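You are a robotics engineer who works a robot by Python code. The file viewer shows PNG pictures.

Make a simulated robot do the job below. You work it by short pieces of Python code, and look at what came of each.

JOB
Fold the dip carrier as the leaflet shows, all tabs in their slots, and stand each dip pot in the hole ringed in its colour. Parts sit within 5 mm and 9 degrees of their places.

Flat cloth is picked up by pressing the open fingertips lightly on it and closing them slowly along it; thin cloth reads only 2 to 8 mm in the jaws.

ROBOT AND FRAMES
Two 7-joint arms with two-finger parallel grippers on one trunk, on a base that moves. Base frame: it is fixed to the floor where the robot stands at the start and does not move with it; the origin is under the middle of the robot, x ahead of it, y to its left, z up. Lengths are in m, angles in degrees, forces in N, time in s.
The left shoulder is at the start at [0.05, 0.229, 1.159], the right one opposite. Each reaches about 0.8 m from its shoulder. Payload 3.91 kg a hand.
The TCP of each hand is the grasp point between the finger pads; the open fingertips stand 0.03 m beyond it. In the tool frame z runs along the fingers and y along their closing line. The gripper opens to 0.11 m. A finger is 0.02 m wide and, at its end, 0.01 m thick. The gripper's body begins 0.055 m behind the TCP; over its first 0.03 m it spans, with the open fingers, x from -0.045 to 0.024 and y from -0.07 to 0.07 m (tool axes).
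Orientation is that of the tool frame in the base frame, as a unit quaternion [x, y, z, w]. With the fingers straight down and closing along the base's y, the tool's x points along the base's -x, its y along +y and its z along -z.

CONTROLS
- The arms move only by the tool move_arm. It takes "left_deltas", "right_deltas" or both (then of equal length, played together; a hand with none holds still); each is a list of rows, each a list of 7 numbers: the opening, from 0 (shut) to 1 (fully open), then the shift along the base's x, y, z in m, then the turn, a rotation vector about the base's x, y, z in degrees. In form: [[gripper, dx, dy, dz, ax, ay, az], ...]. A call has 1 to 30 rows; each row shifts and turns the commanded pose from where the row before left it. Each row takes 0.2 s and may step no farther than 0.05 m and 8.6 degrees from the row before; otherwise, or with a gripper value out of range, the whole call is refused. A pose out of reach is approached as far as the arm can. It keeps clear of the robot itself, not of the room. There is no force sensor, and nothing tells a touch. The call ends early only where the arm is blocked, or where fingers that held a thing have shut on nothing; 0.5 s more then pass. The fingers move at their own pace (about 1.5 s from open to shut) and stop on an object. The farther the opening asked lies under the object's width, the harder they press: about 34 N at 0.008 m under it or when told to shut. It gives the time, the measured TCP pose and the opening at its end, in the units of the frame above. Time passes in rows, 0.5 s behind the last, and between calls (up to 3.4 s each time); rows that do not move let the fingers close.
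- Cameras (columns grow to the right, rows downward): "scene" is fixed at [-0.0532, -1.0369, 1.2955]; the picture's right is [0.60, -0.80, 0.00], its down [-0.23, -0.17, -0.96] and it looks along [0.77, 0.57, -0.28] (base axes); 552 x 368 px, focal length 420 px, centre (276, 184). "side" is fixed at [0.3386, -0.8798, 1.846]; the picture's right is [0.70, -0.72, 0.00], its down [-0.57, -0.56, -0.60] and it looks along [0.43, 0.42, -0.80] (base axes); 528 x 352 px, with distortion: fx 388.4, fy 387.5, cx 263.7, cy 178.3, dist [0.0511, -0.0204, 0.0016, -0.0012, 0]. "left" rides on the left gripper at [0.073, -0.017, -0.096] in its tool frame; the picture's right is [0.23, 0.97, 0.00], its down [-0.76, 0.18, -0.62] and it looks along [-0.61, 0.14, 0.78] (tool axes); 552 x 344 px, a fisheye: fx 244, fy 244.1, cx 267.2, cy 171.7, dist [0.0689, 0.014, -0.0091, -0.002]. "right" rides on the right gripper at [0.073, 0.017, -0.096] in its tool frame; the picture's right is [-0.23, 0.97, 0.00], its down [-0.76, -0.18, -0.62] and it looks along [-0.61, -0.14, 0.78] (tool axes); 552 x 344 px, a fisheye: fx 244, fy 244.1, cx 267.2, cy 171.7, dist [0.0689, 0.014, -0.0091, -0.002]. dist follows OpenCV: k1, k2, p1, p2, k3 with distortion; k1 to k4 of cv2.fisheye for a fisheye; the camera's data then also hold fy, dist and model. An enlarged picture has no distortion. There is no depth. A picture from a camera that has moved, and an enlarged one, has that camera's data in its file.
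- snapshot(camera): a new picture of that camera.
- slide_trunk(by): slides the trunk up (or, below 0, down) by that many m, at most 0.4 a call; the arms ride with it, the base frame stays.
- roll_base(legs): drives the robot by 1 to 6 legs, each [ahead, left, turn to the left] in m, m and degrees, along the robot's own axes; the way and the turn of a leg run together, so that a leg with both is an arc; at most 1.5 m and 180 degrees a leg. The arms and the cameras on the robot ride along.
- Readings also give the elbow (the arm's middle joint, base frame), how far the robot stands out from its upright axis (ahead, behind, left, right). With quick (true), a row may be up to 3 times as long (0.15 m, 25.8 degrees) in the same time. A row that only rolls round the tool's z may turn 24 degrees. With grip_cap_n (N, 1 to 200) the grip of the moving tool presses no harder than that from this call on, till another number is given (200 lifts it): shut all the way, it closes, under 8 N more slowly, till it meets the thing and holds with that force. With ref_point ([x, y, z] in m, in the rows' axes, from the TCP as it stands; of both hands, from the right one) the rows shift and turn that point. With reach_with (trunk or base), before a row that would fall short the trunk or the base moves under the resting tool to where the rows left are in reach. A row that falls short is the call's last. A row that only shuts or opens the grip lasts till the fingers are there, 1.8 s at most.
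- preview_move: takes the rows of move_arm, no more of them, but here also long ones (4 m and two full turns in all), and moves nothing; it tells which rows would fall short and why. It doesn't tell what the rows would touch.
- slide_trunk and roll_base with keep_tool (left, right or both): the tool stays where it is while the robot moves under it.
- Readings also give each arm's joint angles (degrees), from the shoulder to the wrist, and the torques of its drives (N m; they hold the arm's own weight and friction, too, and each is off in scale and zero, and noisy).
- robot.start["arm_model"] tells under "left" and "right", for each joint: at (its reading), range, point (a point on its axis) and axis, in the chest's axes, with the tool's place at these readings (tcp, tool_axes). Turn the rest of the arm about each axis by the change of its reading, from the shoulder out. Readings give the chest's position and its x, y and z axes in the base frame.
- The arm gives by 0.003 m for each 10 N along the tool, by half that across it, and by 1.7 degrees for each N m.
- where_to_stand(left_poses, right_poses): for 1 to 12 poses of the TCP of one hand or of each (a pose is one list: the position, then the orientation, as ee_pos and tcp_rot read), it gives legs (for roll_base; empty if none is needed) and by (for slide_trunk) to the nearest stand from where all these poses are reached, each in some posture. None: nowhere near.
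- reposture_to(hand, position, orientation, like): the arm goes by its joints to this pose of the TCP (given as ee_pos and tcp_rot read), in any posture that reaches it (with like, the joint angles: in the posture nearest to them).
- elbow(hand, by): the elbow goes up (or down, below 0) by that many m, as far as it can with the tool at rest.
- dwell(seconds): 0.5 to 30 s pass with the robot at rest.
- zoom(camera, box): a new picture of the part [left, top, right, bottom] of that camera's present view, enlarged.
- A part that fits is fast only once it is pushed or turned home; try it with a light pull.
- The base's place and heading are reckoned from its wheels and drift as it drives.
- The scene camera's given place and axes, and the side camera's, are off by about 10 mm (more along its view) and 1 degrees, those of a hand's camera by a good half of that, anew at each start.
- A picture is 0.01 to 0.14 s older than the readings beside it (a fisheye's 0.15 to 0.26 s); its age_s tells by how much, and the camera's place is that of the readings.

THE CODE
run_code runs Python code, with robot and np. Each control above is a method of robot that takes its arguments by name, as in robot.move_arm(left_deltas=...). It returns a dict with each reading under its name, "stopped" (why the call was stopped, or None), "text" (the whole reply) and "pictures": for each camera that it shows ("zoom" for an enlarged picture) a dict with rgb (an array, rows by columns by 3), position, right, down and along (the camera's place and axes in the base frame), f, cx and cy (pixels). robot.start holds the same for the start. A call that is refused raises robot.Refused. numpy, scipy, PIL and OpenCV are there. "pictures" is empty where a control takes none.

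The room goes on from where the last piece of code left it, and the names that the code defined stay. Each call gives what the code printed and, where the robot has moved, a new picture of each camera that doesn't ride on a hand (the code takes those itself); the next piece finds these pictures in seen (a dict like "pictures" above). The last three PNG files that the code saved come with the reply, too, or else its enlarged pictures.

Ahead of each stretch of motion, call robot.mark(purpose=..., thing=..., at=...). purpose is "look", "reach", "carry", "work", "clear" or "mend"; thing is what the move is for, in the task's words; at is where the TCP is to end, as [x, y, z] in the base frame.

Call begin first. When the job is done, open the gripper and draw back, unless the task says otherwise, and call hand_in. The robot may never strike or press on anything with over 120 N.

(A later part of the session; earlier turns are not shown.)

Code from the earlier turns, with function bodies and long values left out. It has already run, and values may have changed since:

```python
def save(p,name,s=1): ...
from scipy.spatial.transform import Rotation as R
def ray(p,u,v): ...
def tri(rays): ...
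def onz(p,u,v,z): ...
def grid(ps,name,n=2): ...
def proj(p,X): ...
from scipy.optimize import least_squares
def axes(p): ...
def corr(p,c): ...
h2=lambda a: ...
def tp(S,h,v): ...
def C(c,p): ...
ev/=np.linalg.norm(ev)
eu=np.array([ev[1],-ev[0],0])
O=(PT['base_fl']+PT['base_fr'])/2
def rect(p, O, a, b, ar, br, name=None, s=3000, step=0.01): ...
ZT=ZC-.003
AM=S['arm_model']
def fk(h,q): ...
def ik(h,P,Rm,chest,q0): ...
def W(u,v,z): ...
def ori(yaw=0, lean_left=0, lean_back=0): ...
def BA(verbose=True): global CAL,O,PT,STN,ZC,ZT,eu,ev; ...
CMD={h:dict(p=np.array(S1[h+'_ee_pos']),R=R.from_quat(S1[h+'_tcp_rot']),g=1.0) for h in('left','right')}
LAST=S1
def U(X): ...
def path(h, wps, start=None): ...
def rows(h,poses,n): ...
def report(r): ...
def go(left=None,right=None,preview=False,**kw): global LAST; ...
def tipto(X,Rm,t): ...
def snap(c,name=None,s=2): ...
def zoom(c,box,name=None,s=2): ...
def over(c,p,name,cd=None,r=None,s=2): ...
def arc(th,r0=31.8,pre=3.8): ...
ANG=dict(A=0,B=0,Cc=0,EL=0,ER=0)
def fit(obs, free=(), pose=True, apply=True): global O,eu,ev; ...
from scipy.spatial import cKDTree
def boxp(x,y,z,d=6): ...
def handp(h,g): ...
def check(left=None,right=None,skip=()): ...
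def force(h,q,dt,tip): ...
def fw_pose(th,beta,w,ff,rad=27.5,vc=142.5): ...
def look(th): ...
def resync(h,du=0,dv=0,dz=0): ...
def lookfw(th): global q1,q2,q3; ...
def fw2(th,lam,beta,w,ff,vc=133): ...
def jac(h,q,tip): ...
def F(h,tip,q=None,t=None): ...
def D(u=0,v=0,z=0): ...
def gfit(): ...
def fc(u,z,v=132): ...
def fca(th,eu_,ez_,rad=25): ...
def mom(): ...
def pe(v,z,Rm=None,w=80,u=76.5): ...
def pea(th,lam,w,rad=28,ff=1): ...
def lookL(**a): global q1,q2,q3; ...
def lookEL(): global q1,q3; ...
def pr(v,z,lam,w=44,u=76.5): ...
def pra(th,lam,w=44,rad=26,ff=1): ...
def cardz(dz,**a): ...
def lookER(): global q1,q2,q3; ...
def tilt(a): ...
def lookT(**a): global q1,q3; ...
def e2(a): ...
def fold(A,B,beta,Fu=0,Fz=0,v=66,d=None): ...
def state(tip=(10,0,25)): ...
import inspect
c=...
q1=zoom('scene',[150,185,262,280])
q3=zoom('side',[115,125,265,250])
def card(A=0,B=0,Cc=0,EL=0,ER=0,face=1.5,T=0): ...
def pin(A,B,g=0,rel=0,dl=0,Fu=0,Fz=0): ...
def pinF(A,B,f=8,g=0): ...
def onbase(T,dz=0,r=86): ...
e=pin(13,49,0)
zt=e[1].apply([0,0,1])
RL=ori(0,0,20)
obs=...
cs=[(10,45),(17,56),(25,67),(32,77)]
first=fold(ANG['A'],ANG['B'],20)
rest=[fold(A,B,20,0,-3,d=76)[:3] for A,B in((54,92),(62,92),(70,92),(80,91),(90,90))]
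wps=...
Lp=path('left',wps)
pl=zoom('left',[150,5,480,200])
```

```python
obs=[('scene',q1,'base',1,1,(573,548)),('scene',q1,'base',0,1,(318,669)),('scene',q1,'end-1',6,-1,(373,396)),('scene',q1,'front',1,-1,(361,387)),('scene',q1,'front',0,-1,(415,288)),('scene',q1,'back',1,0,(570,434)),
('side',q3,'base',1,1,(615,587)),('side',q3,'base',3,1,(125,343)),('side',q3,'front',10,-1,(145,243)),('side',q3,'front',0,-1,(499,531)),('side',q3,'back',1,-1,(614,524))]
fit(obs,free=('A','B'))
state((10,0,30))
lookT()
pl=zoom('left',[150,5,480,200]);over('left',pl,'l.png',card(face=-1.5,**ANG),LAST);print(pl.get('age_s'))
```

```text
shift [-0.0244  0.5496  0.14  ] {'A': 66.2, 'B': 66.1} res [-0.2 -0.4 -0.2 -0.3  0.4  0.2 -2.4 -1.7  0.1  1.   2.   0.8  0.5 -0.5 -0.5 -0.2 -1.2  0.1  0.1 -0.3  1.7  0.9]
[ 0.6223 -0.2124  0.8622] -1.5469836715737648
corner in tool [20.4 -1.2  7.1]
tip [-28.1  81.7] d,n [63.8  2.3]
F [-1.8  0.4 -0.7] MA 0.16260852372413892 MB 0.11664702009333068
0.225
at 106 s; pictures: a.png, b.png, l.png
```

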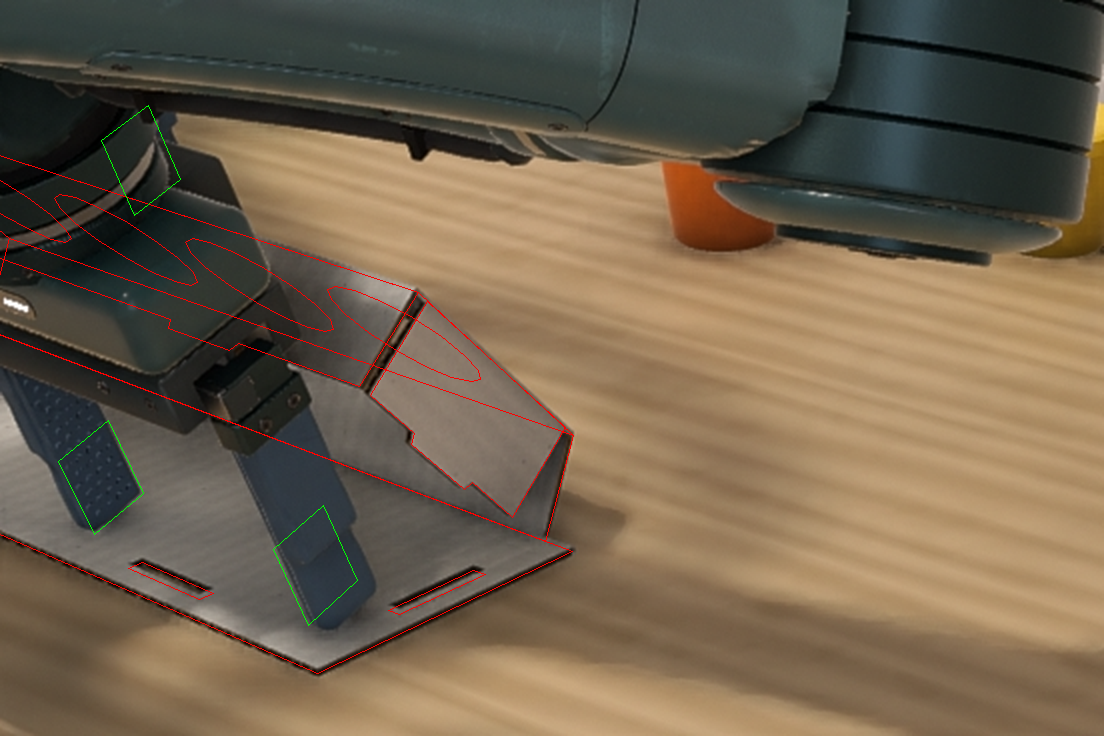

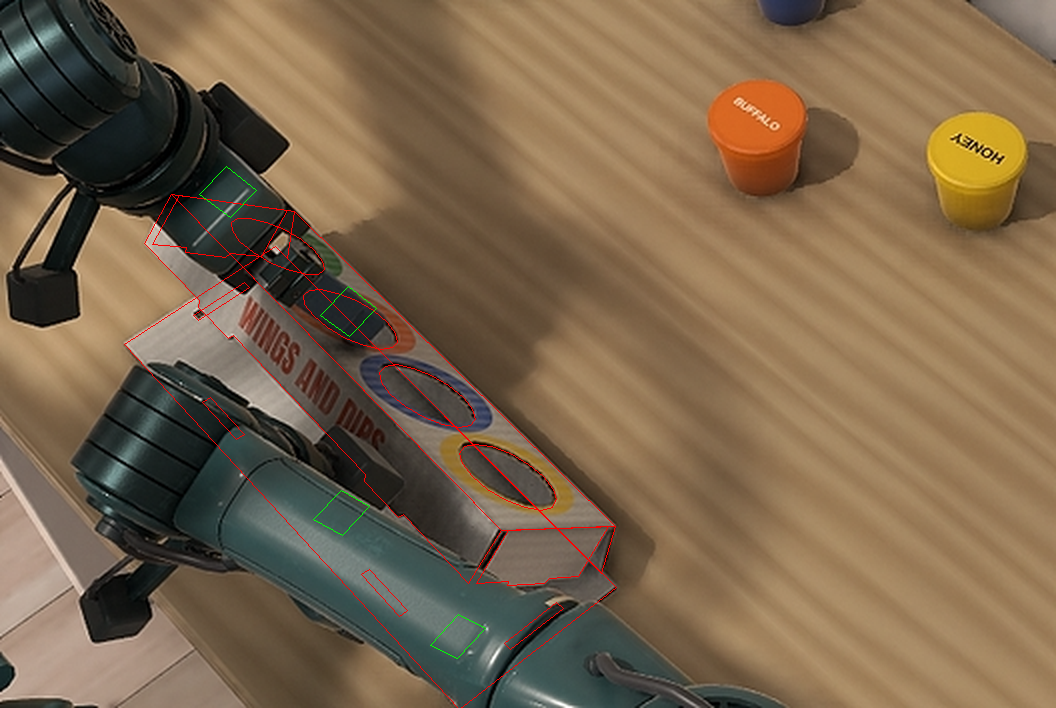

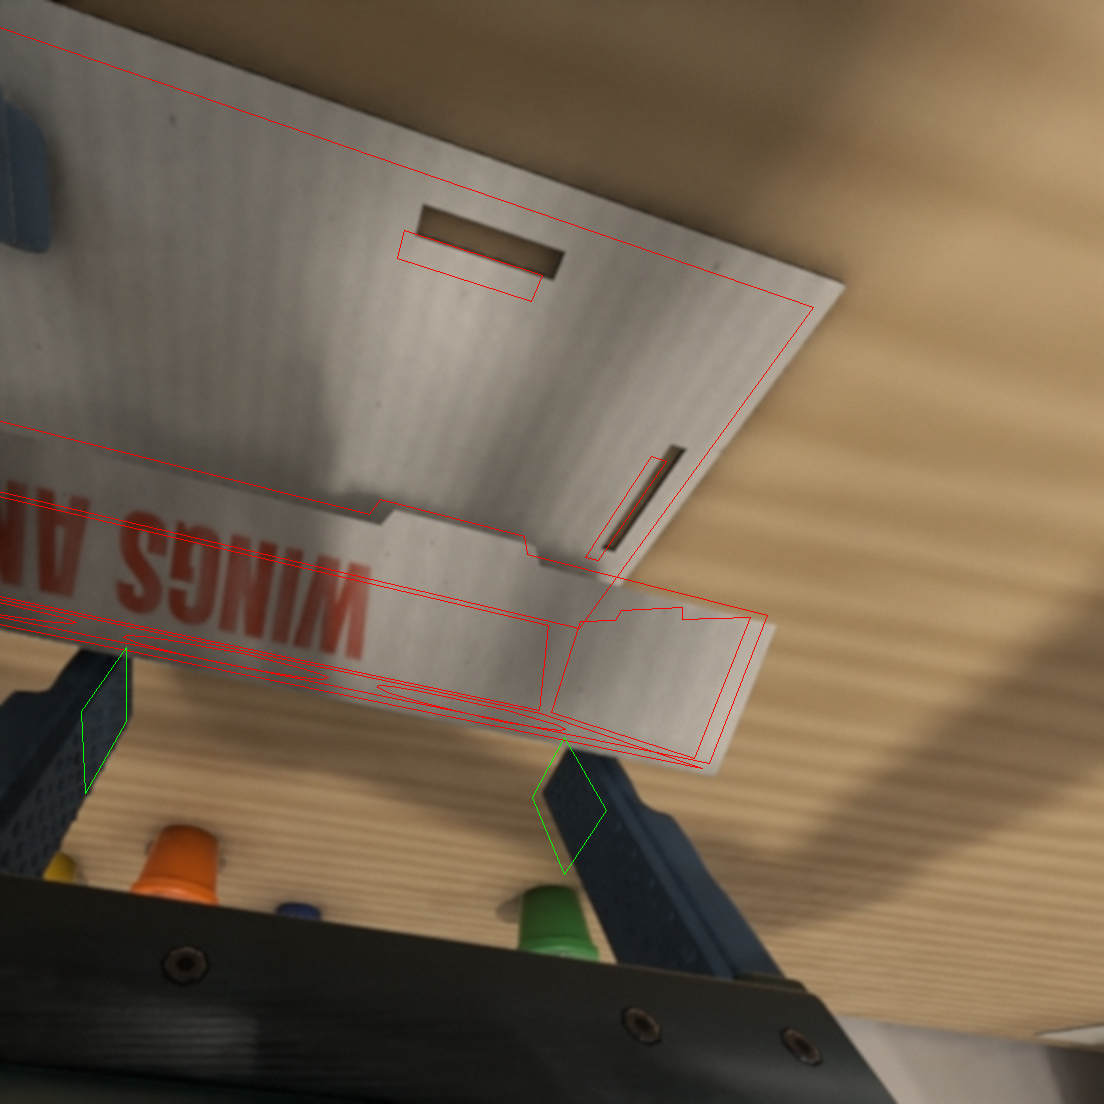

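```python
def cardpts(A,B,parts=('top','front','end-1','end1','back')):
    cd=card(A,B,90,90,90,face=-1.5);P=[]
    for k in parts:
        X=cd[k]
        for a,b in zip(X,X[1:]+X[:1]): P.append(np.linspace(a,b,max(2,int(np.linalg.norm(a-b)/2))))
    return np.vstack(P)+[0,0,.8]
def clr(h,pose,A,B):
    p,Rm,g=pose[:3];f,b=handp(h,g);X=np.array([U(x) for x in Rm.apply(np.vstack([f,b]))+p])
    return cKDTree(cardpts(A,B)).query(X)[0].min()
def slipAB(pin_,dif):
    s=least_squares(lambda x:[(pin_-np.array([-.4,2.3])-33.5*e2(x[0]))@e2(x[0]+x[1]-90)-1.5,x[0]-x[1]-dif],[70,70]);return s.x
seq=[(66.5,71),(67,75),(68,78),(70,81.5),(73,85),(77,88),(80.5,89.5)]
Lp=path('left',[fold(A,B,20,-4*np.cos(np.radians(A))-1,-3,d=64) for A,B in seq]+[(None,None,None,2)])
p0=CMD['right']['p']
R1,R2,R3=ori(0,0,17),ori(0,0,11),ori(0,0,6)
Rp=path('right',[(p0+D(0,0,4),None,None,1),(p0+D(0,0,15),None,None,1),(tipto(W(-99,-84,26),R1,[10,0,30]),R1,None,1),(tipto(W(-112,-105,52),R2,[10,0,30]),R2,None,1),(tipto(W(-112,-150,72),R3,[10,0,30]),R3,None,2)])
check(Lp,Rp)
for i,(A,B) in enumerate(seq):
    r=Rp[min(i,len(Rp)-1)];pn=np.array([-.4,2.3])+33.5*e2(A)+64*e2(A+B)+1.5*e2(A+B-90);s=slipAB(pn,0)
    print(np.round(pn,1),round(clr('right',r,A,B),1),np.round(s,1),round(clr('right',r,*s),1))
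go(Lp,Rp,preview=True)
print(AM['right']['range'])
```

```text
hands | L finger z, body z, pots | R finger z, body z, pots
[[ 33  26  26  40  58  78  77  77  77]
 [ 76  72  69  64  58  52  47  47  47]
 [150 146 143 138 132 125 120 120 120]
 [230 233 236 240 244 249 252 252 252]
 [ -5   6  26  52  62  72  72  72  72]
 [ 68  79 103 133 144 155 155 155 155]
 [279 279 293 308 312 318 318 318 318]]
[-33.2  77.4] 8.5 [68.6 68.6] 7.4
[-36.8  73.7] 6.0 [70.7 70.7] 4.9
[-40.1  70.4] 6.6 [72.7 72.7] 5.2
[-44.5  65.6] 12.2 [75.5 75.5] 8.8
[-49.4  59.7] 19.0 [78.8 78.8] 16.4
[-54.3  53. ] 20.6 [82.4 82.4] 18.1
[-57.6  47.9] 24.6 [84.9 84.9] 23.1
9 right hand would fall short: row 4, 5 (row 4: joint 4 at its end (1 is at the shoulder); short by 0.032 m and 5.0 degrees; the last pose is in reach with the trunk moved by 0.05 m; with reach_with the robot looks for a place from which the rows are in reach)
[[-66.0, 170.0], [-23.0, 147.0], [-147.0, 147.0], [2.0, 144.0], [-164.0, 164.0], [-115.0, 115.0], [-172.0, 172.0]]
at 106 s; pictures: scene, side
```

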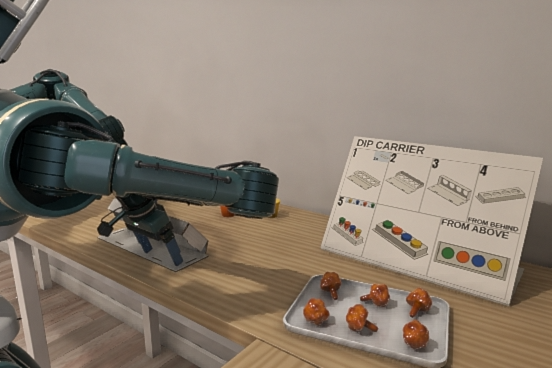

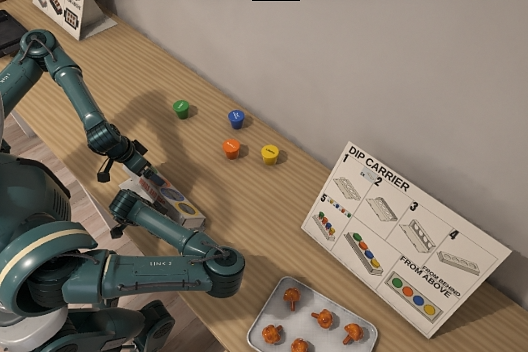

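```python
print([k for k in LAST if 'chest' in k])
ch=np.array(LAST[[k for k in LAST if 'chest' in k][0]]);print(ch)
def rpose(u,v,z,b,g=.91):
    Rm=ori(0,0,b);return (tipto(W(u,v,z),Rm,[10,0,30]),Rm,g,1)
Rp=path('right',[(p0+D(0,0,4),None,None,1),rpose(-85,-80.5,6,19.5),rpose(-98,-82,22,14),rpose(-110,-90,42,7),rpose(-118,-108,58,1),rpose(-118,-128,68,-2)])
q=np.array(LAST['right_joint angles'])
for p,Rm,g in Rp:
    q,e_,_=ik('right',p,Rm,ch[:3],q);print(np.round(q,1),round(e_,2))
for i,(A,B) in enumerate(seq):
    r=Rp[min(i,len(Rp)-1)];pn=np.array([-.4,2.3])+33.5*e2(A)+64*e2(A+B)+1.5*e2(A+B-90);s=slipAB(pn,0)
    print(np.round(pn,1),round(clr('right',r,A,B),1),np.round(s,1),round(clr('right',r,*s),1))
check(Lp,Rp)
go(Lp,Rp,preview=True)
```

```text
['chest position', 'chest axes']
[ 0.2246 -0.1698  1.1589]
[  72.3   40.8  -97.9  140.7 -133.1   92.7  -77.4] 0.0
[  73.7   40.9  -96.3  141.3 -130.    93.5  -77.6] 0.0
[  75.5   41.5  -92.3  141.5 -119.8   93.8  -79. ] 0.0
[  77.7   43.8  -87.7  140.7 -107.4   93.8  -82.5] 0.0
[ 79.1  48.3 -84.3 139.7 -97.5  93.9 -87.7] 0.0
[ 80.   53.  -82.5 138.9 -92.3  94.3 -92.9] 0.0
[-33.2  77.4] 8.5 [68.6 68.6] 7.4
[-36.8  73.7] 5.5 [70.7 70.7] 4.4
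[-40.1  70.4] 5.4 [72.7 72.7] 3.5
[-44.5  65.6] 8.1 [75.5 75.5] 5.5
[-49.4  59.7] 23.7 [78.8 78.8] 20.8
[-54.3  53. ] 21.0 [82.4 82.4] 17.9
[-57.6  47.9] 22.4 [84.9 84.9] 20.4
hands | L finger z, body z, pots | R finger z, body z, pots
[[ 33  25  21  23  39  56  55  55  55]
 [ 76  72  69  64  58  52  47  47  47]
 [150 146 143 138 132 125 120 120 120]
 [230 233 236 240 244 249 252 252 252]
 [ -5   6  22  42  58  67  67  67  67]
 [ 68  81 101 125 143 152 152 152 152]
 [279 279 286 292 298 302 302 302 302]]
9 every row is in reach
at 106 s; pictures: scene, side
```

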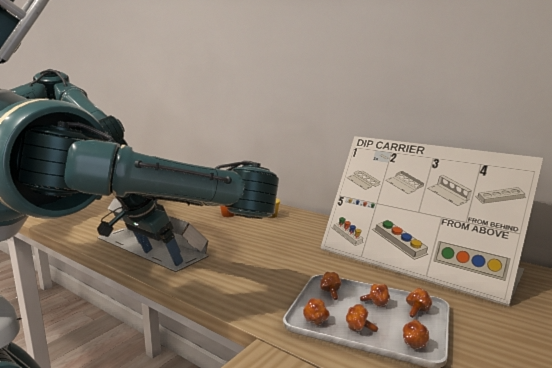

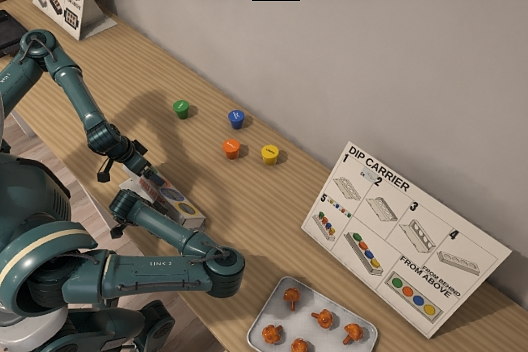

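```python
seq=[(66.5,72),(67,75),(67.5,76.5),(69,80),(73,85),(77,88),(80,89.5)]
Lp=path('left',[fold(A,B,20,-4*np.cos(np.radians(A))-1,-3,d=64) for A,B in seq]+[(None,None,None,2)])
robot.mark(purpose='work',thing='dip carrier: bring the top down over the base, tabs above their slots',at=[float(x) for x in Lp[-1][0]])
go(Lp,Rp)
ANG.update(A=80,B=89.5)
state((10,0,30))
lookT()
pl=zoom('left',[150,5,480,250]);over('left',pl,'l.png',card(face=-1.5,**ANG),LAST)
```

```text
left tcp uvz [-59.1  66.5  77.3] err mm [ 0.3  0.5 -1.4] rot err [ 0.1 -0.   0.3] w 0.1098 
   q [102.1, 16.7, -109.4, 127.4, -109.7, 77.4, -67.3] tq [10.39, 0.45, 7.52, -0.33, -0.27, 0.09, 0.24] el [0.5742, 0.1314, 1.2164]
right tcp uvz [-104.5 -128.5   94.5] err mm [ 2.5 -0.5 -3.1] rot err [0.1 0.1 0.1] w 0.1 
   q [80.0, 53.6, -83.4, 139.1, -92.9, 93.5, -93.3] tq [8.78, 0.62, 4.61, 0.76, -0.13, -0.06, -0.05] el [0.4753, -0.6346, 1.1257]
t 108.7 stopped None
corner in tool [29.8 -0.4 15.3]
tip [-58.2  45.7] d,n [64.5 -1.4]
F [-1.3  0.4  3. ] MA -0.11831799467650286 MB -0.17745801417571105
at 109 s; pictures: scene, side, a.png, b.png, l.png
```

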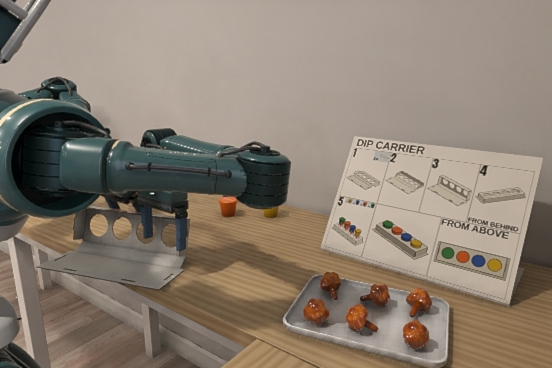

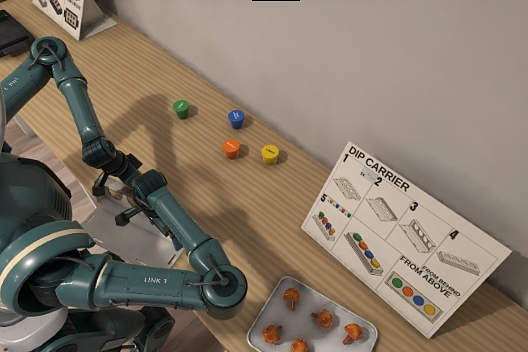

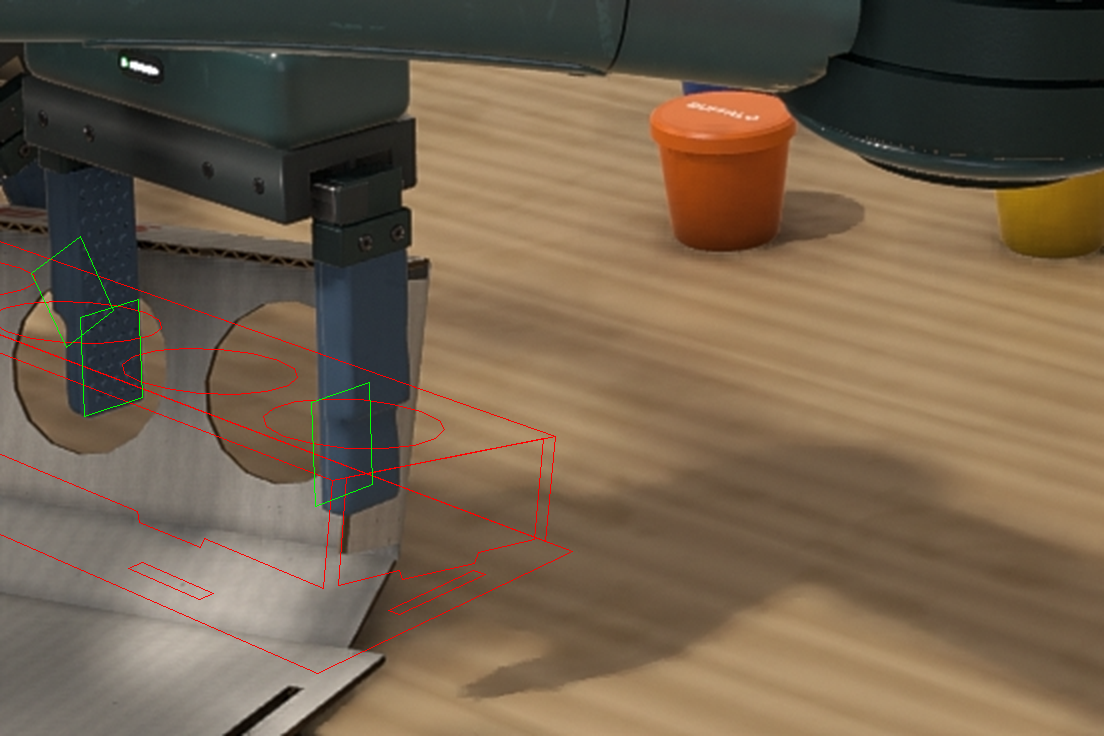

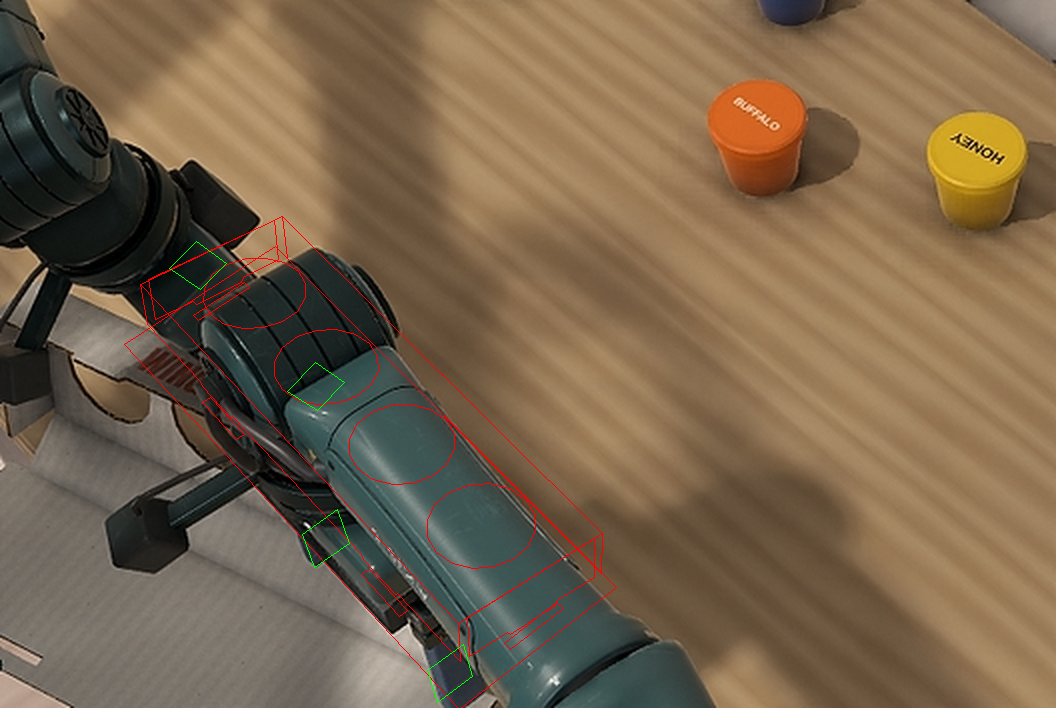

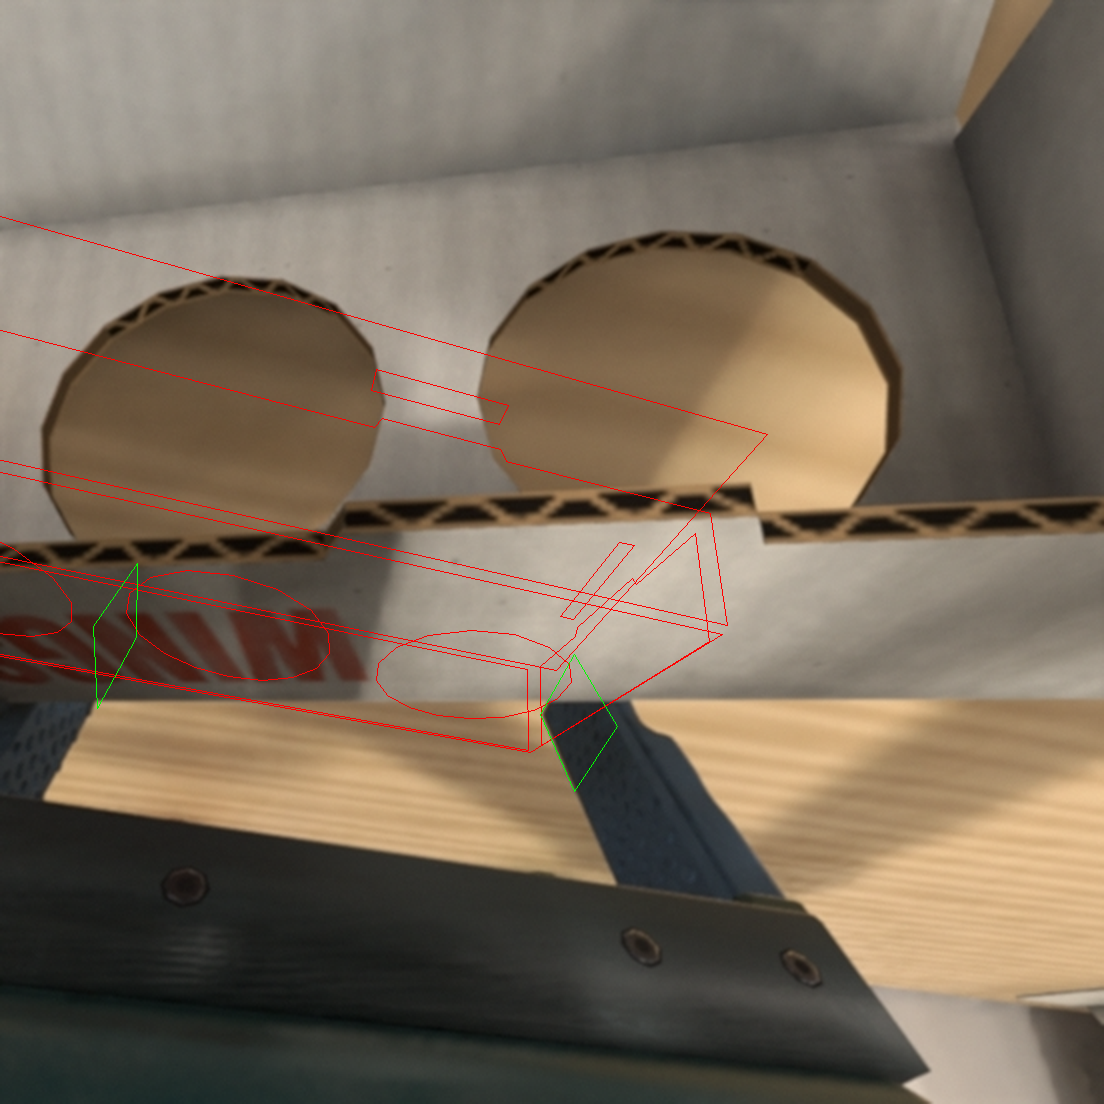

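```python
q1=zoom('scene',[20,185,210,310]);over('scene',q1,'a.png',{},None)
q3=zoom('side',[60,160,220,300]);over('side',q3,'b.png',{},None)
pr=snap('right','r.png')
```

```text
at 109 s; pictures: a.png, b.png, r.png
```

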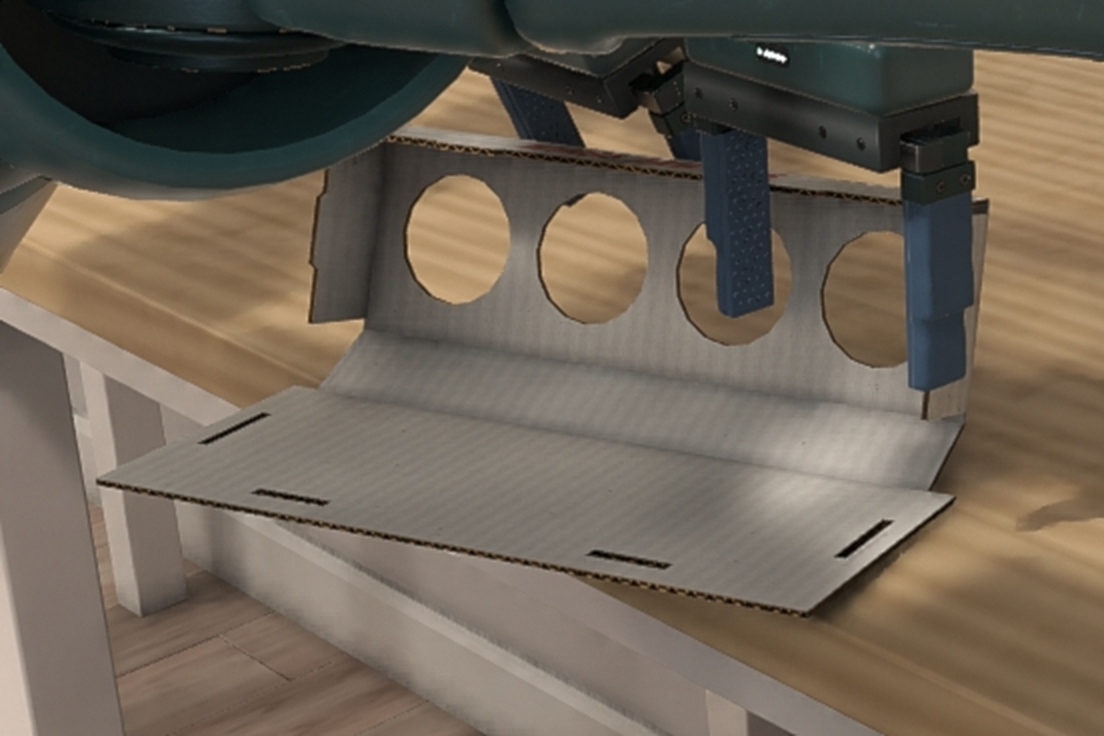

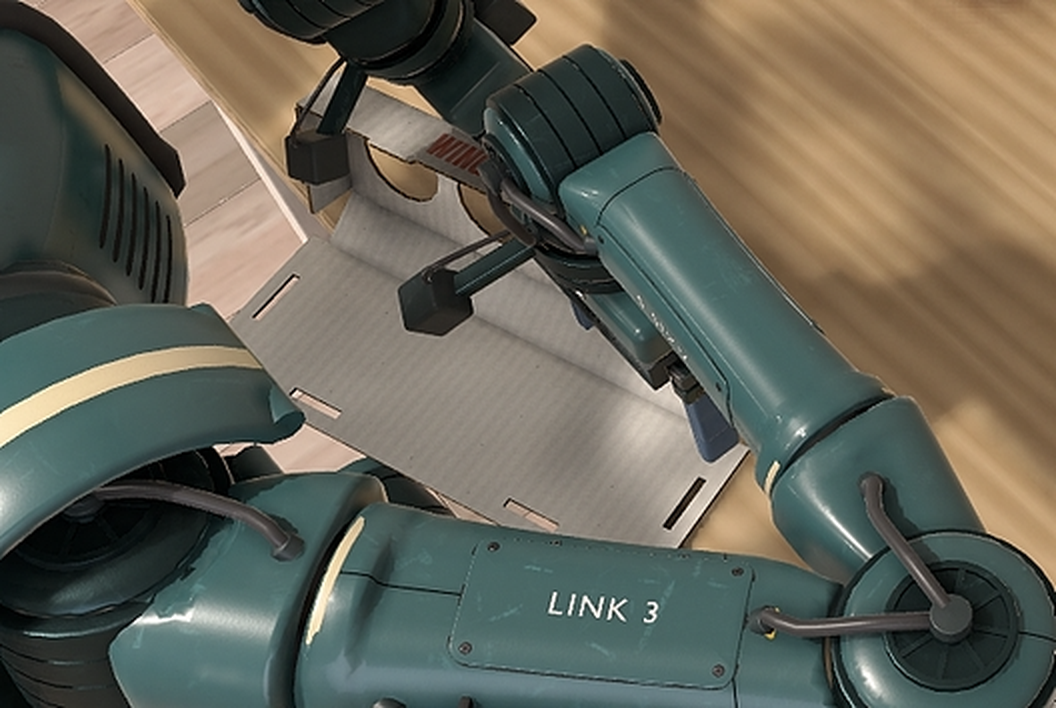

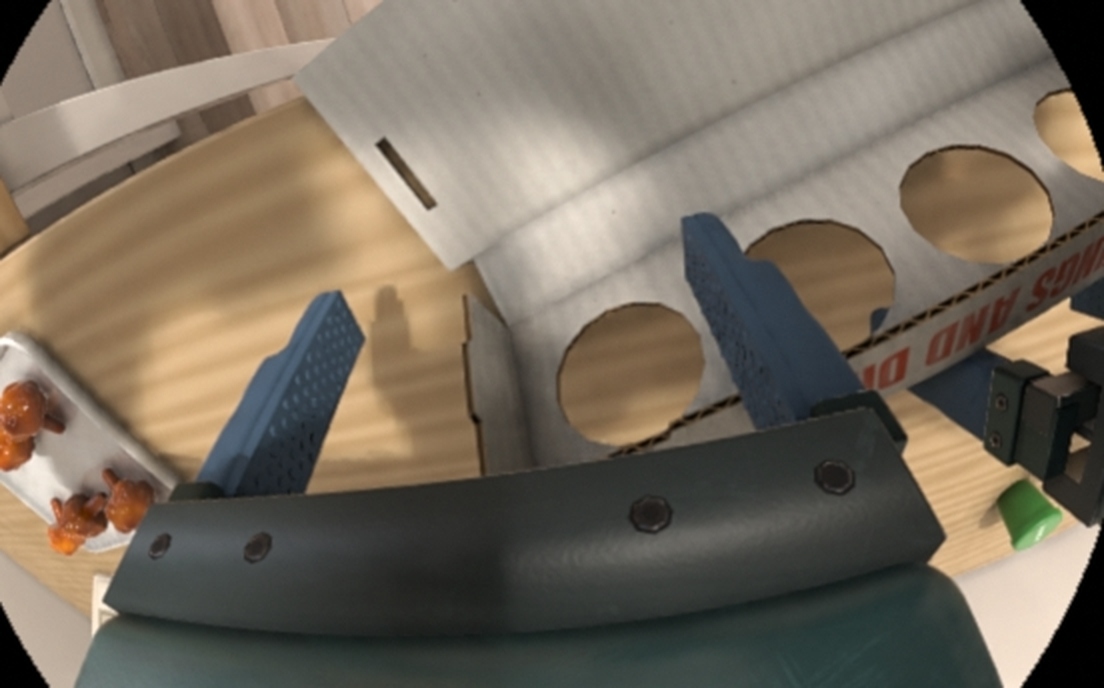

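```python
Oold,euo,evo=O.copy(),eu.copy(),ev.copy()
O=O-euo*.15;Rz=R.from_euler('z',15,degrees=True);eu=Rz.apply(eu);ev=Rz.apply(ev)
ANG.update(A=25,B=50,T=0)
obs=[('scene',q1,'base',0,1,(806,609)),('scene',q1,'base',1,1,(955,495)),('scene',q1,'base',2,1,(299,386)),('scene',q1,'base',3,1,(97,480)),('scene',q1,'back',1,0,(964,421)),('scene',q1,'end1',1,0,(310,322)),('scene',q1,'front',0,-1,(988,201)),('scene',q1,'end-1',1,0,(925,419)),
('side',q3,'base',1,1,(749,452)),('side',q3,'base',2,1,(311,237)),('side',q3,'end1',1,0,(313,213)),('side',q3,'front',10,0,(299,106))]
fit(obs,free=('A','B','T'))
cd=card(face=0,**ANG)
for k in('base','back','top'): print(k,np.round([W(*x) for x in cd[k]],3).tolist())
print('front',np.round([W(*cd['front'][i]) for i in(1,10)],3).tolist())
ar={'base':99.5*311,'back':33.5*287,'top':87.8*287-4*np.pi*27**2,'front':32.5*287,'end1':33*77,'end-1':33*77}
cen={k:(np.mean(cd[k],0) if k in('base','back','top') else np.mean([cd[k][i] for i in(0,1,-2,-1)],0)) for k in ar}
cg=sum(ar[k]*cen[k] for k in ar)/sum(ar.values());print('cg',cg,W(*cg))
for h in('left','right'):
    pose=(np.array(LAST[h+'_ee_pos']),R.from_quat(LAST[h+'_tcp_rot']),LAST[h+'_grip_width']/.11)
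    print(h,clr(h,pose,ANG['A'],ANG['B']),np.round(U(pose[0]),1),[np.round(U(tp(LAST,h,[0,s*(LAST[h+'_grip_width']/2+.005),.03])),1) for s in(1,-1)])
over('scene',q1,'a.png',cd,LAST);over('side',q3,'b.png',cd,LAST);over('left',pl,'l.png',cd,LAST)
c=C('scene',q1);print(ZT,[np.round(onz(c,h2(uv),ZT),4) for uv in((2,286),(238,406),(575,577),(880,733))])
```

```text
shift [ 11.1627 -21.6713   3.9314] {'A': 29.8, 'B': 42.3, 'T': 3.1} res [ 0.5  1.3  0.4  1.2 -1.7 -0.3 -0.6 -1.4  0.4  1.9 -0.2  0.2  0.6 -2.   0.2  0.9  0.5 -0.9  1.8 -1.1 -0.   0.5 -1.3 -1.6]
[ 0.4883 -0.2269  0.8622] 17.384423421248727
base [[0.44, -0.405, 0.866], [0.534, -0.375, 0.861], [0.441, -0.079, 0.861], [0.347, -0.108, 0.866]]
back [[0.531, -0.364, 0.861], [0.559, -0.355, 0.877], [0.473, -0.081, 0.877], [0.445, -0.09, 0.861]]
top [[0.559, -0.355, 0.877], [0.584, -0.347, 0.961], [0.498, -0.073, 0.961], [0.473, -0.081, 0.877]]
front [[0.555, -0.356, 0.971], [0.47, -0.082, 0.971]]
cg [-3.1157 -0.003  35.336 ] [ 0.4853 -0.2278  0.8945]
left 0.7205944927267495 [97.9 55.8 77.3] [array([126.8, 109.3,  49.2]), array([88.5, -4.2, 49. ])]
right 1.9148576646769626 [  -8.3 -114.    94.5] [array([  8.5, -61.5,  64.6]), array([ -27.1, -165.6,   64.4])]
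Traceback (most recent call last):
  File "code95", line 17, in <module>
    c=C('scene',q1);print(ZT,[np.round(onz(c,h2(uv),ZT),4) for uv in((2,286),(238,406),(575,577),(880,733))])
                                       ~~~^^^^^^^^^^^^^
TypeError: onz() missing 1 required positional argument: 'z'
at 109 s; pictures: a.png, b.png, l.png
```

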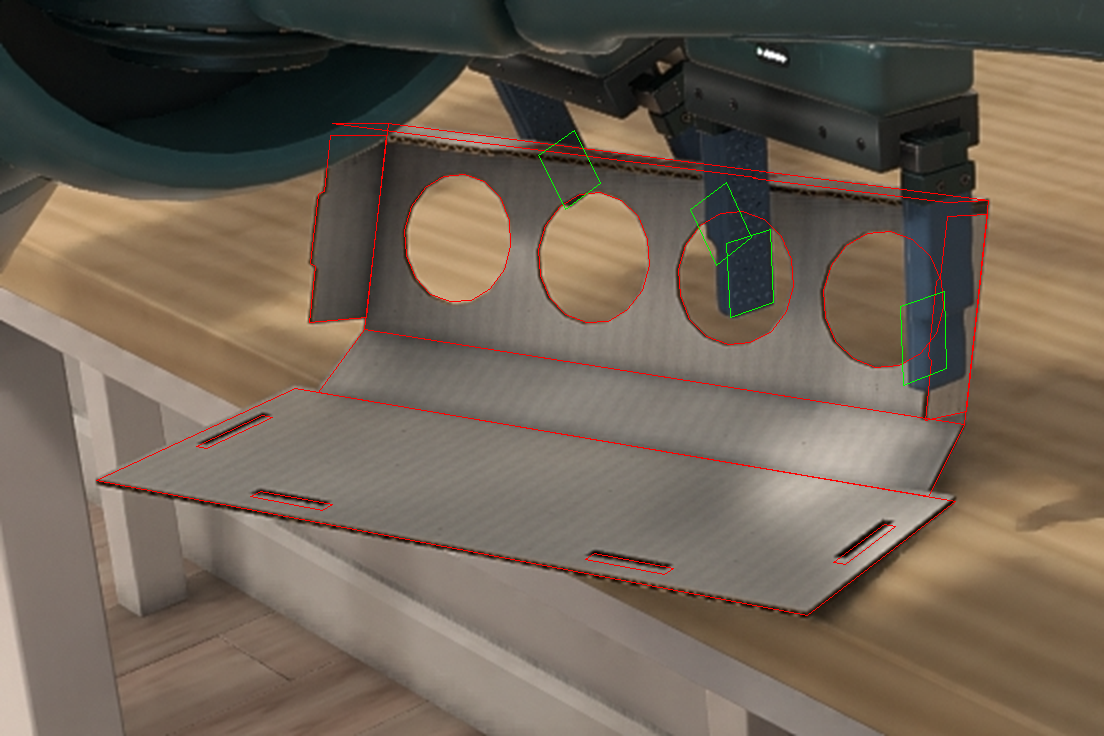

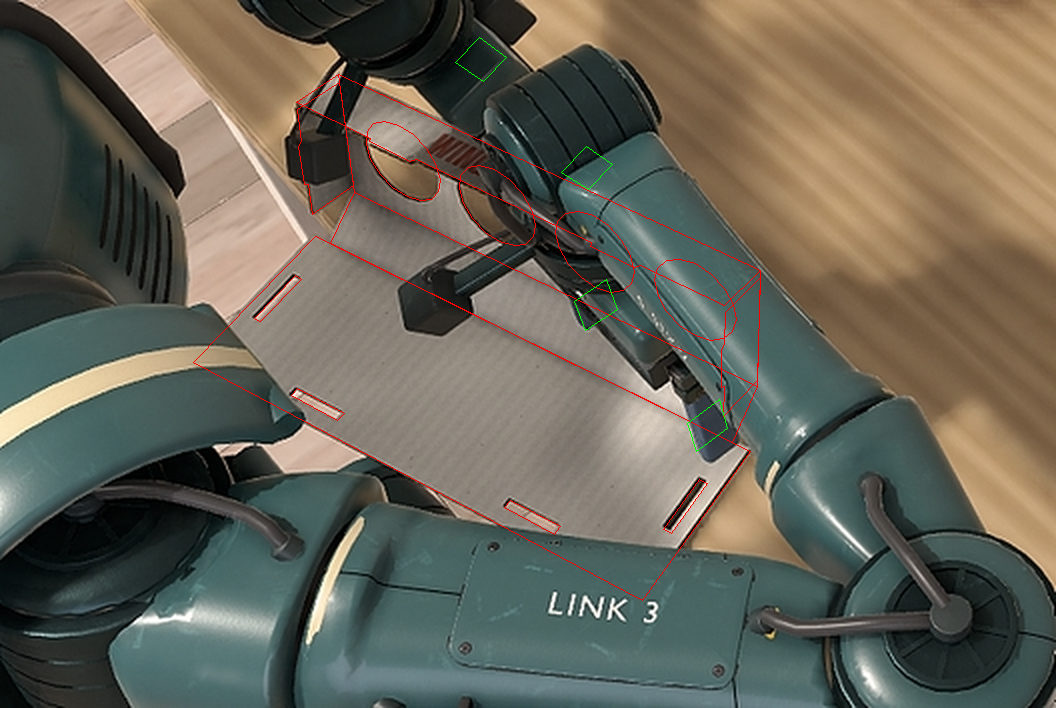

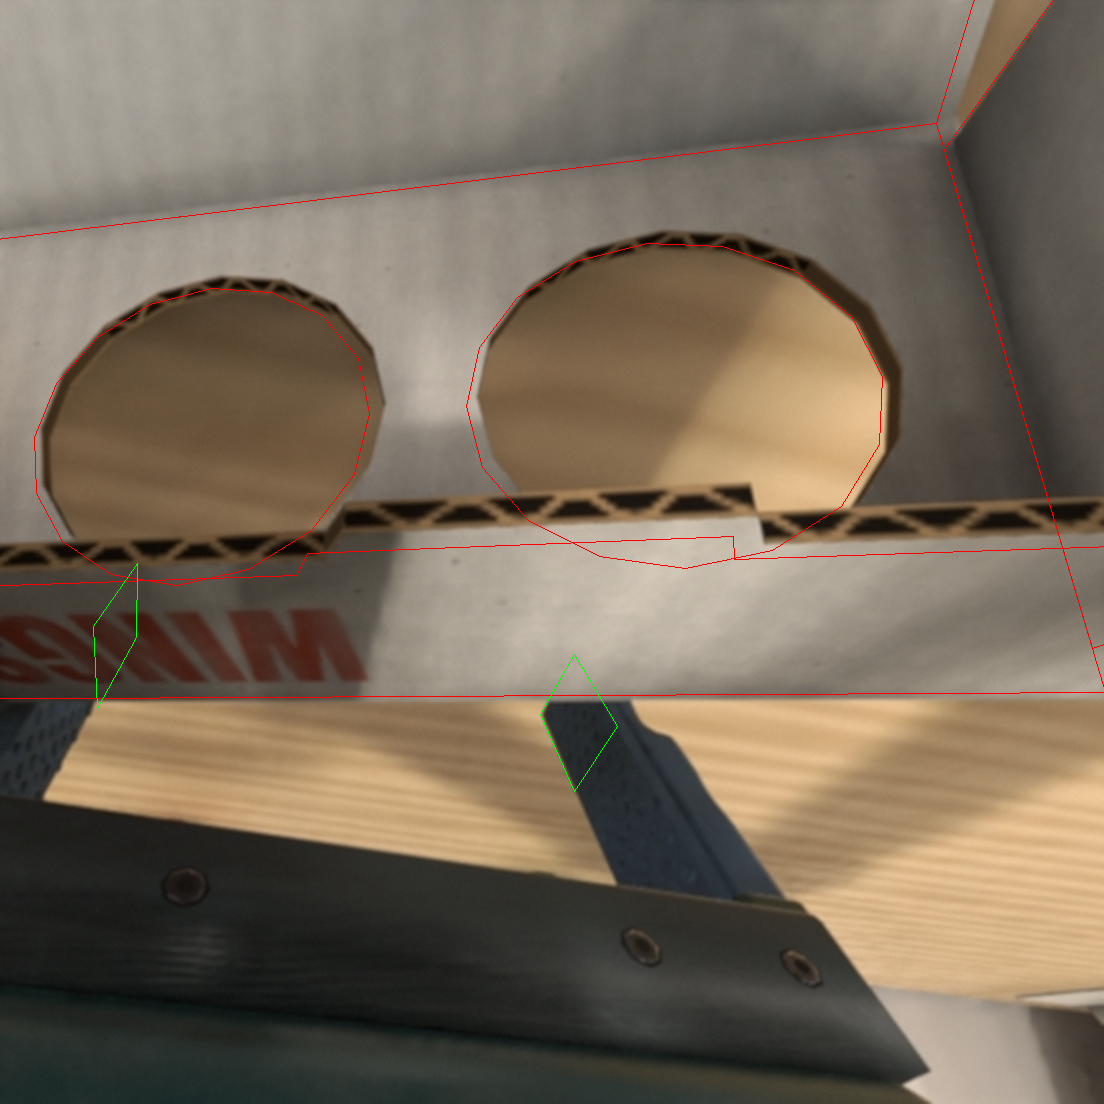

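```python
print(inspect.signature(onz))
c=C('scene',q1);print(ZT,[np.round(onz(c,*h2(uv),ZT),4) for uv in((2,286),(238,406),(575,577),(880,733))])
Ocur,euc,evc=O.copy(),eu.copy(),ev.copy()
def setframe(o,yaw):
    global O,eu,ev
    O=np.array(o,float);a=np.radians(yaw);eu=np.array([np.cos(a),np.sin(a),0]);ev=np.array([-np.sin(a),np.cos(a),0])
ycur=np.degrees(np.arctan2(eu[1],eu[0]))
def web(beta,back=0,g=0,v=-68,dz=0):
    ph=ANG['A']+ANG['B'];c=np.array([-.4,2.3])+33.5*e2(ANG['A'])+43.9*e2(ph);Rm=ori(0,0,beta)
    return (tipto(W(c[0],v,c[1]+dz),Rm,[0,0,17+back]),Rm,g,1)
BW=38
pg=web(BW);pp=web(BW,45)
OT,YT=[.6385,-.2127,.8622],-2.
setframe(OT,YT);pe=web(BW);ppr=rpose(-92.5,-81,3.8,38);pex=rpose(-112,-81,12,38);OV=14;l0=fold(33,42,20);l1=fold(90,90,20,d=70)
setframe(Ocur,ycur)
for dx,dz in((0,0),(0,.08),(0,.12),(-.1,0)):
    print(dx,dz);q=np.array(LAST['right_joint angles'])
    for w in(pp,pg,pe,ppr,pex):
        q,e_,el=ik('right',w[0],w[1],ch+[dx,0,dz],q);print('  R',np.round(q,0),round(e_,1),np.round(w[0]-w[1].apply([0,0,.19]),3))
    q=np.array(LAST['left_joint angles'])
    for w in(l0,l1):
        q,e_,el=ik('left',w[0],w[1],ch+[dx,0,dz],q);print('  L',np.round(q,0),round(e_,1))
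P7=lambda w:[float(x) for x in np.r_[w[0],w[1].as_quat()]]
print(robot.where_to_stand(left_poses=[P7(l0),P7(l1)],right_poses=[P7(w) for w in(pp,pg,pe,ppr,pex)])['text'])
print({k:v for k,v in LAST.items() if 'stand' in k or 'base' in k or 'trunk' in k})
```

```text
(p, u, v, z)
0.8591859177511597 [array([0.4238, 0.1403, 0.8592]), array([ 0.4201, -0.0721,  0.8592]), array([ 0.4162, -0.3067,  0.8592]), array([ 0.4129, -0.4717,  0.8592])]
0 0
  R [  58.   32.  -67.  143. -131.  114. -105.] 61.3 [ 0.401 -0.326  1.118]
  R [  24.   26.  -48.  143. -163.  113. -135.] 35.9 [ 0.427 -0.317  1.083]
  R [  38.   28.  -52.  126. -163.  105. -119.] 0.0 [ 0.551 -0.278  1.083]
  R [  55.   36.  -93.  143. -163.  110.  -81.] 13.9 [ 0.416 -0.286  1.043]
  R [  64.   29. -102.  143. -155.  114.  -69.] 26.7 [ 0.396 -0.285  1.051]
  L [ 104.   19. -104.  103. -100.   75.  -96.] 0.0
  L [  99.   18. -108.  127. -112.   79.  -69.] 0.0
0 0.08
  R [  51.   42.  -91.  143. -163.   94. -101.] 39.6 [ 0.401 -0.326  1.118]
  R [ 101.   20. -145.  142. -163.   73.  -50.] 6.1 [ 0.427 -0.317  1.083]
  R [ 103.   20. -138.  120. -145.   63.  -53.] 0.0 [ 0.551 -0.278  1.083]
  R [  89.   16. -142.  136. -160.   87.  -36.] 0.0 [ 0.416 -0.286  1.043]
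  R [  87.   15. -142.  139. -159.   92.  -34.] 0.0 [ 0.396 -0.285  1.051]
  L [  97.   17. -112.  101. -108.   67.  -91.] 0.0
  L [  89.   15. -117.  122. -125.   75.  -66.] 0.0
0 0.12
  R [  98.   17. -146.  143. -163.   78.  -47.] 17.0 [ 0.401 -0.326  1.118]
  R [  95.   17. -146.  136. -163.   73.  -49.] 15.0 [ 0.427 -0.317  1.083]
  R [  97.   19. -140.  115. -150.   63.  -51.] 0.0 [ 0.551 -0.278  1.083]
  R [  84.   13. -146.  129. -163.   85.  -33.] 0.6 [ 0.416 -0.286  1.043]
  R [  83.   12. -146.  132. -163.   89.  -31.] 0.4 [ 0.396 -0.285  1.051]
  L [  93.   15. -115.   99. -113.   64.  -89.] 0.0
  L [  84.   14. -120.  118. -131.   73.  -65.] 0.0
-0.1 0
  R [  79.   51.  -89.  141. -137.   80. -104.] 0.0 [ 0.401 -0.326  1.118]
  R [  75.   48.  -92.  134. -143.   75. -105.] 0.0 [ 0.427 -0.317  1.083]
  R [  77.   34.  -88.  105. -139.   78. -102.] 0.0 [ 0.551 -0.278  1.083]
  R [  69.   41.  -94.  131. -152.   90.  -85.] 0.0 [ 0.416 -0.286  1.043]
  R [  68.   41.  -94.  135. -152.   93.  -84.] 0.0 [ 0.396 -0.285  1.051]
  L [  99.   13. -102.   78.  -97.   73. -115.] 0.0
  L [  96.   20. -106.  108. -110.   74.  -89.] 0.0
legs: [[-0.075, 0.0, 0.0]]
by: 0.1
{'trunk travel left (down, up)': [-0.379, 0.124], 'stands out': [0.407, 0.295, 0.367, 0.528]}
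at 109 s; pictures: scene, side
```

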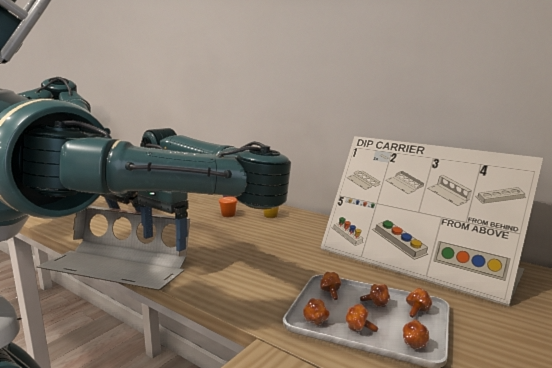

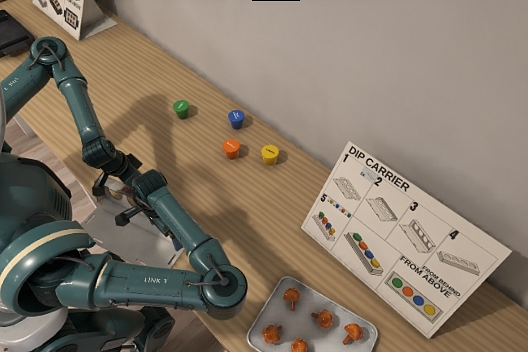

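```python
setframe(OT,YT);RL=ori(0,0,20);PLW=tipto(W(88,66,112),RL,[10,0,30]);setframe(Ocur,ycur)
pl0=CMD['left']['p'];pr0=CMD['right']['p']
Lp=path('left',[(pl0+[.008,0,.008],None,1,1),(pl0+[.03,0,.045],None,1,1),(PLW,RL,1,3)])
Rp=path('right',[(pr0+D(-5,0,0),None,.34,1),(W(-12,-72,98),ori(0,0,2),.34,4)])
for l,r in zip(Lp,Rp): print(round(clr('left',l,ANG['A'],ANG['B']),1),round(clr('right',r,ANG['A'],ANG['B']),1),round(clr('right',(r[0],r[1],.91),ANG['A'],ANG['B']),1))
check(Lp,Rp);go(Lp,Rp,preview=True)
```

```text
7.9 16.0 8.0
39.7 18.0 13.3
61.4 20.2 17.8
80.7 23.4 14.7
108.6 24.7 15.7
hands | L finger z, body z, pots | R finger z, body z, pots
[[ 62  57  69  74  98]
 [ 55  92  99 105 112]
 [129 166 172 179 186]
 [244 227 186 147 113]
 [ 67  67  68  68  68]
 [152 152 153 152 152]
 [307 307 309 312 313]]
5 every row is in reach
at 109 s; pictures: scene, side
```

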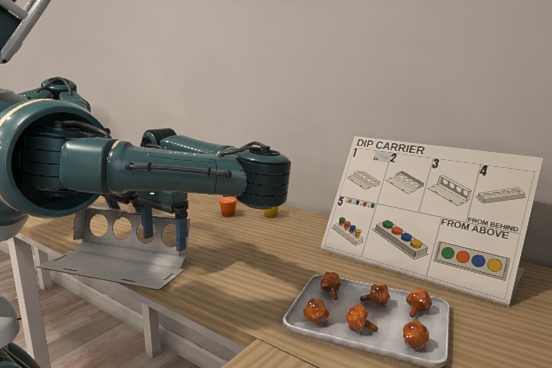

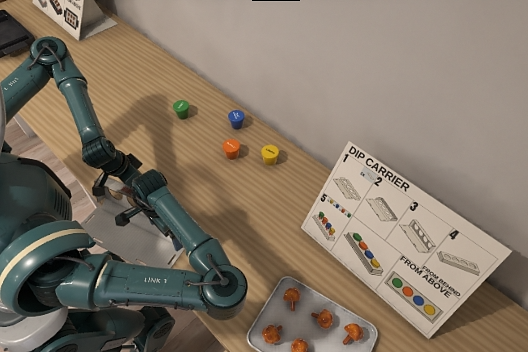

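```python
robot.mark(purpose='mend',thing='dip carrier: free it and line up to pinch it',at=[float(x) for x in Rp[-1][0]])
go(Lp,Rp+[Rp[-1]]*2)
cd=card(face=0,**ANG)
q1=zoom('scene',[20,185,210,310]);over('scene',q1,'a.png',cd,LAST)
pr=zoom('right',[130,20,400,250]);over('right',pr,'r.png',card(face=1.5,**ANG),LAST)
pl=zoom('left',[150,120,400,250]);over('left',pl,'l.png',{},LAST)
pr_b,pl_b,LAST_b=pr,pl,LAST
```

```text
left tcp uvz [251.9   3.5 140.9] err mm [ 0.2  1.5 -2.7] rot err [ 0.4 -0.   0.2] w 0.1098 
   q [105.1, 17.0, -104.8, 95.7, -96.5, 74.1, -101.8] tq [12.64, 0.97, 7.56, -1.58, -0.38, -0.1, 0.24] el [0.5672, 0.1291, 1.2313]
right tcp uvz [-12.1 -73.3  95.3] err mm [-0.1 -1.3 -2.7] rot err [-0.1  0.1 -0.1] w 0.0378 
   q [82.0, 44.9, -85.8, 142.1, -96.4, 93.2, -100.3] tq [9.67, 0.03, 4.44, 0.67, -0.06, 0.07, 0.01] el [0.5138, -0.6045, 1.1251]
t 111.0 stopped None
at 111 s; pictures: scene, side, a.png, r.png, l.png
```

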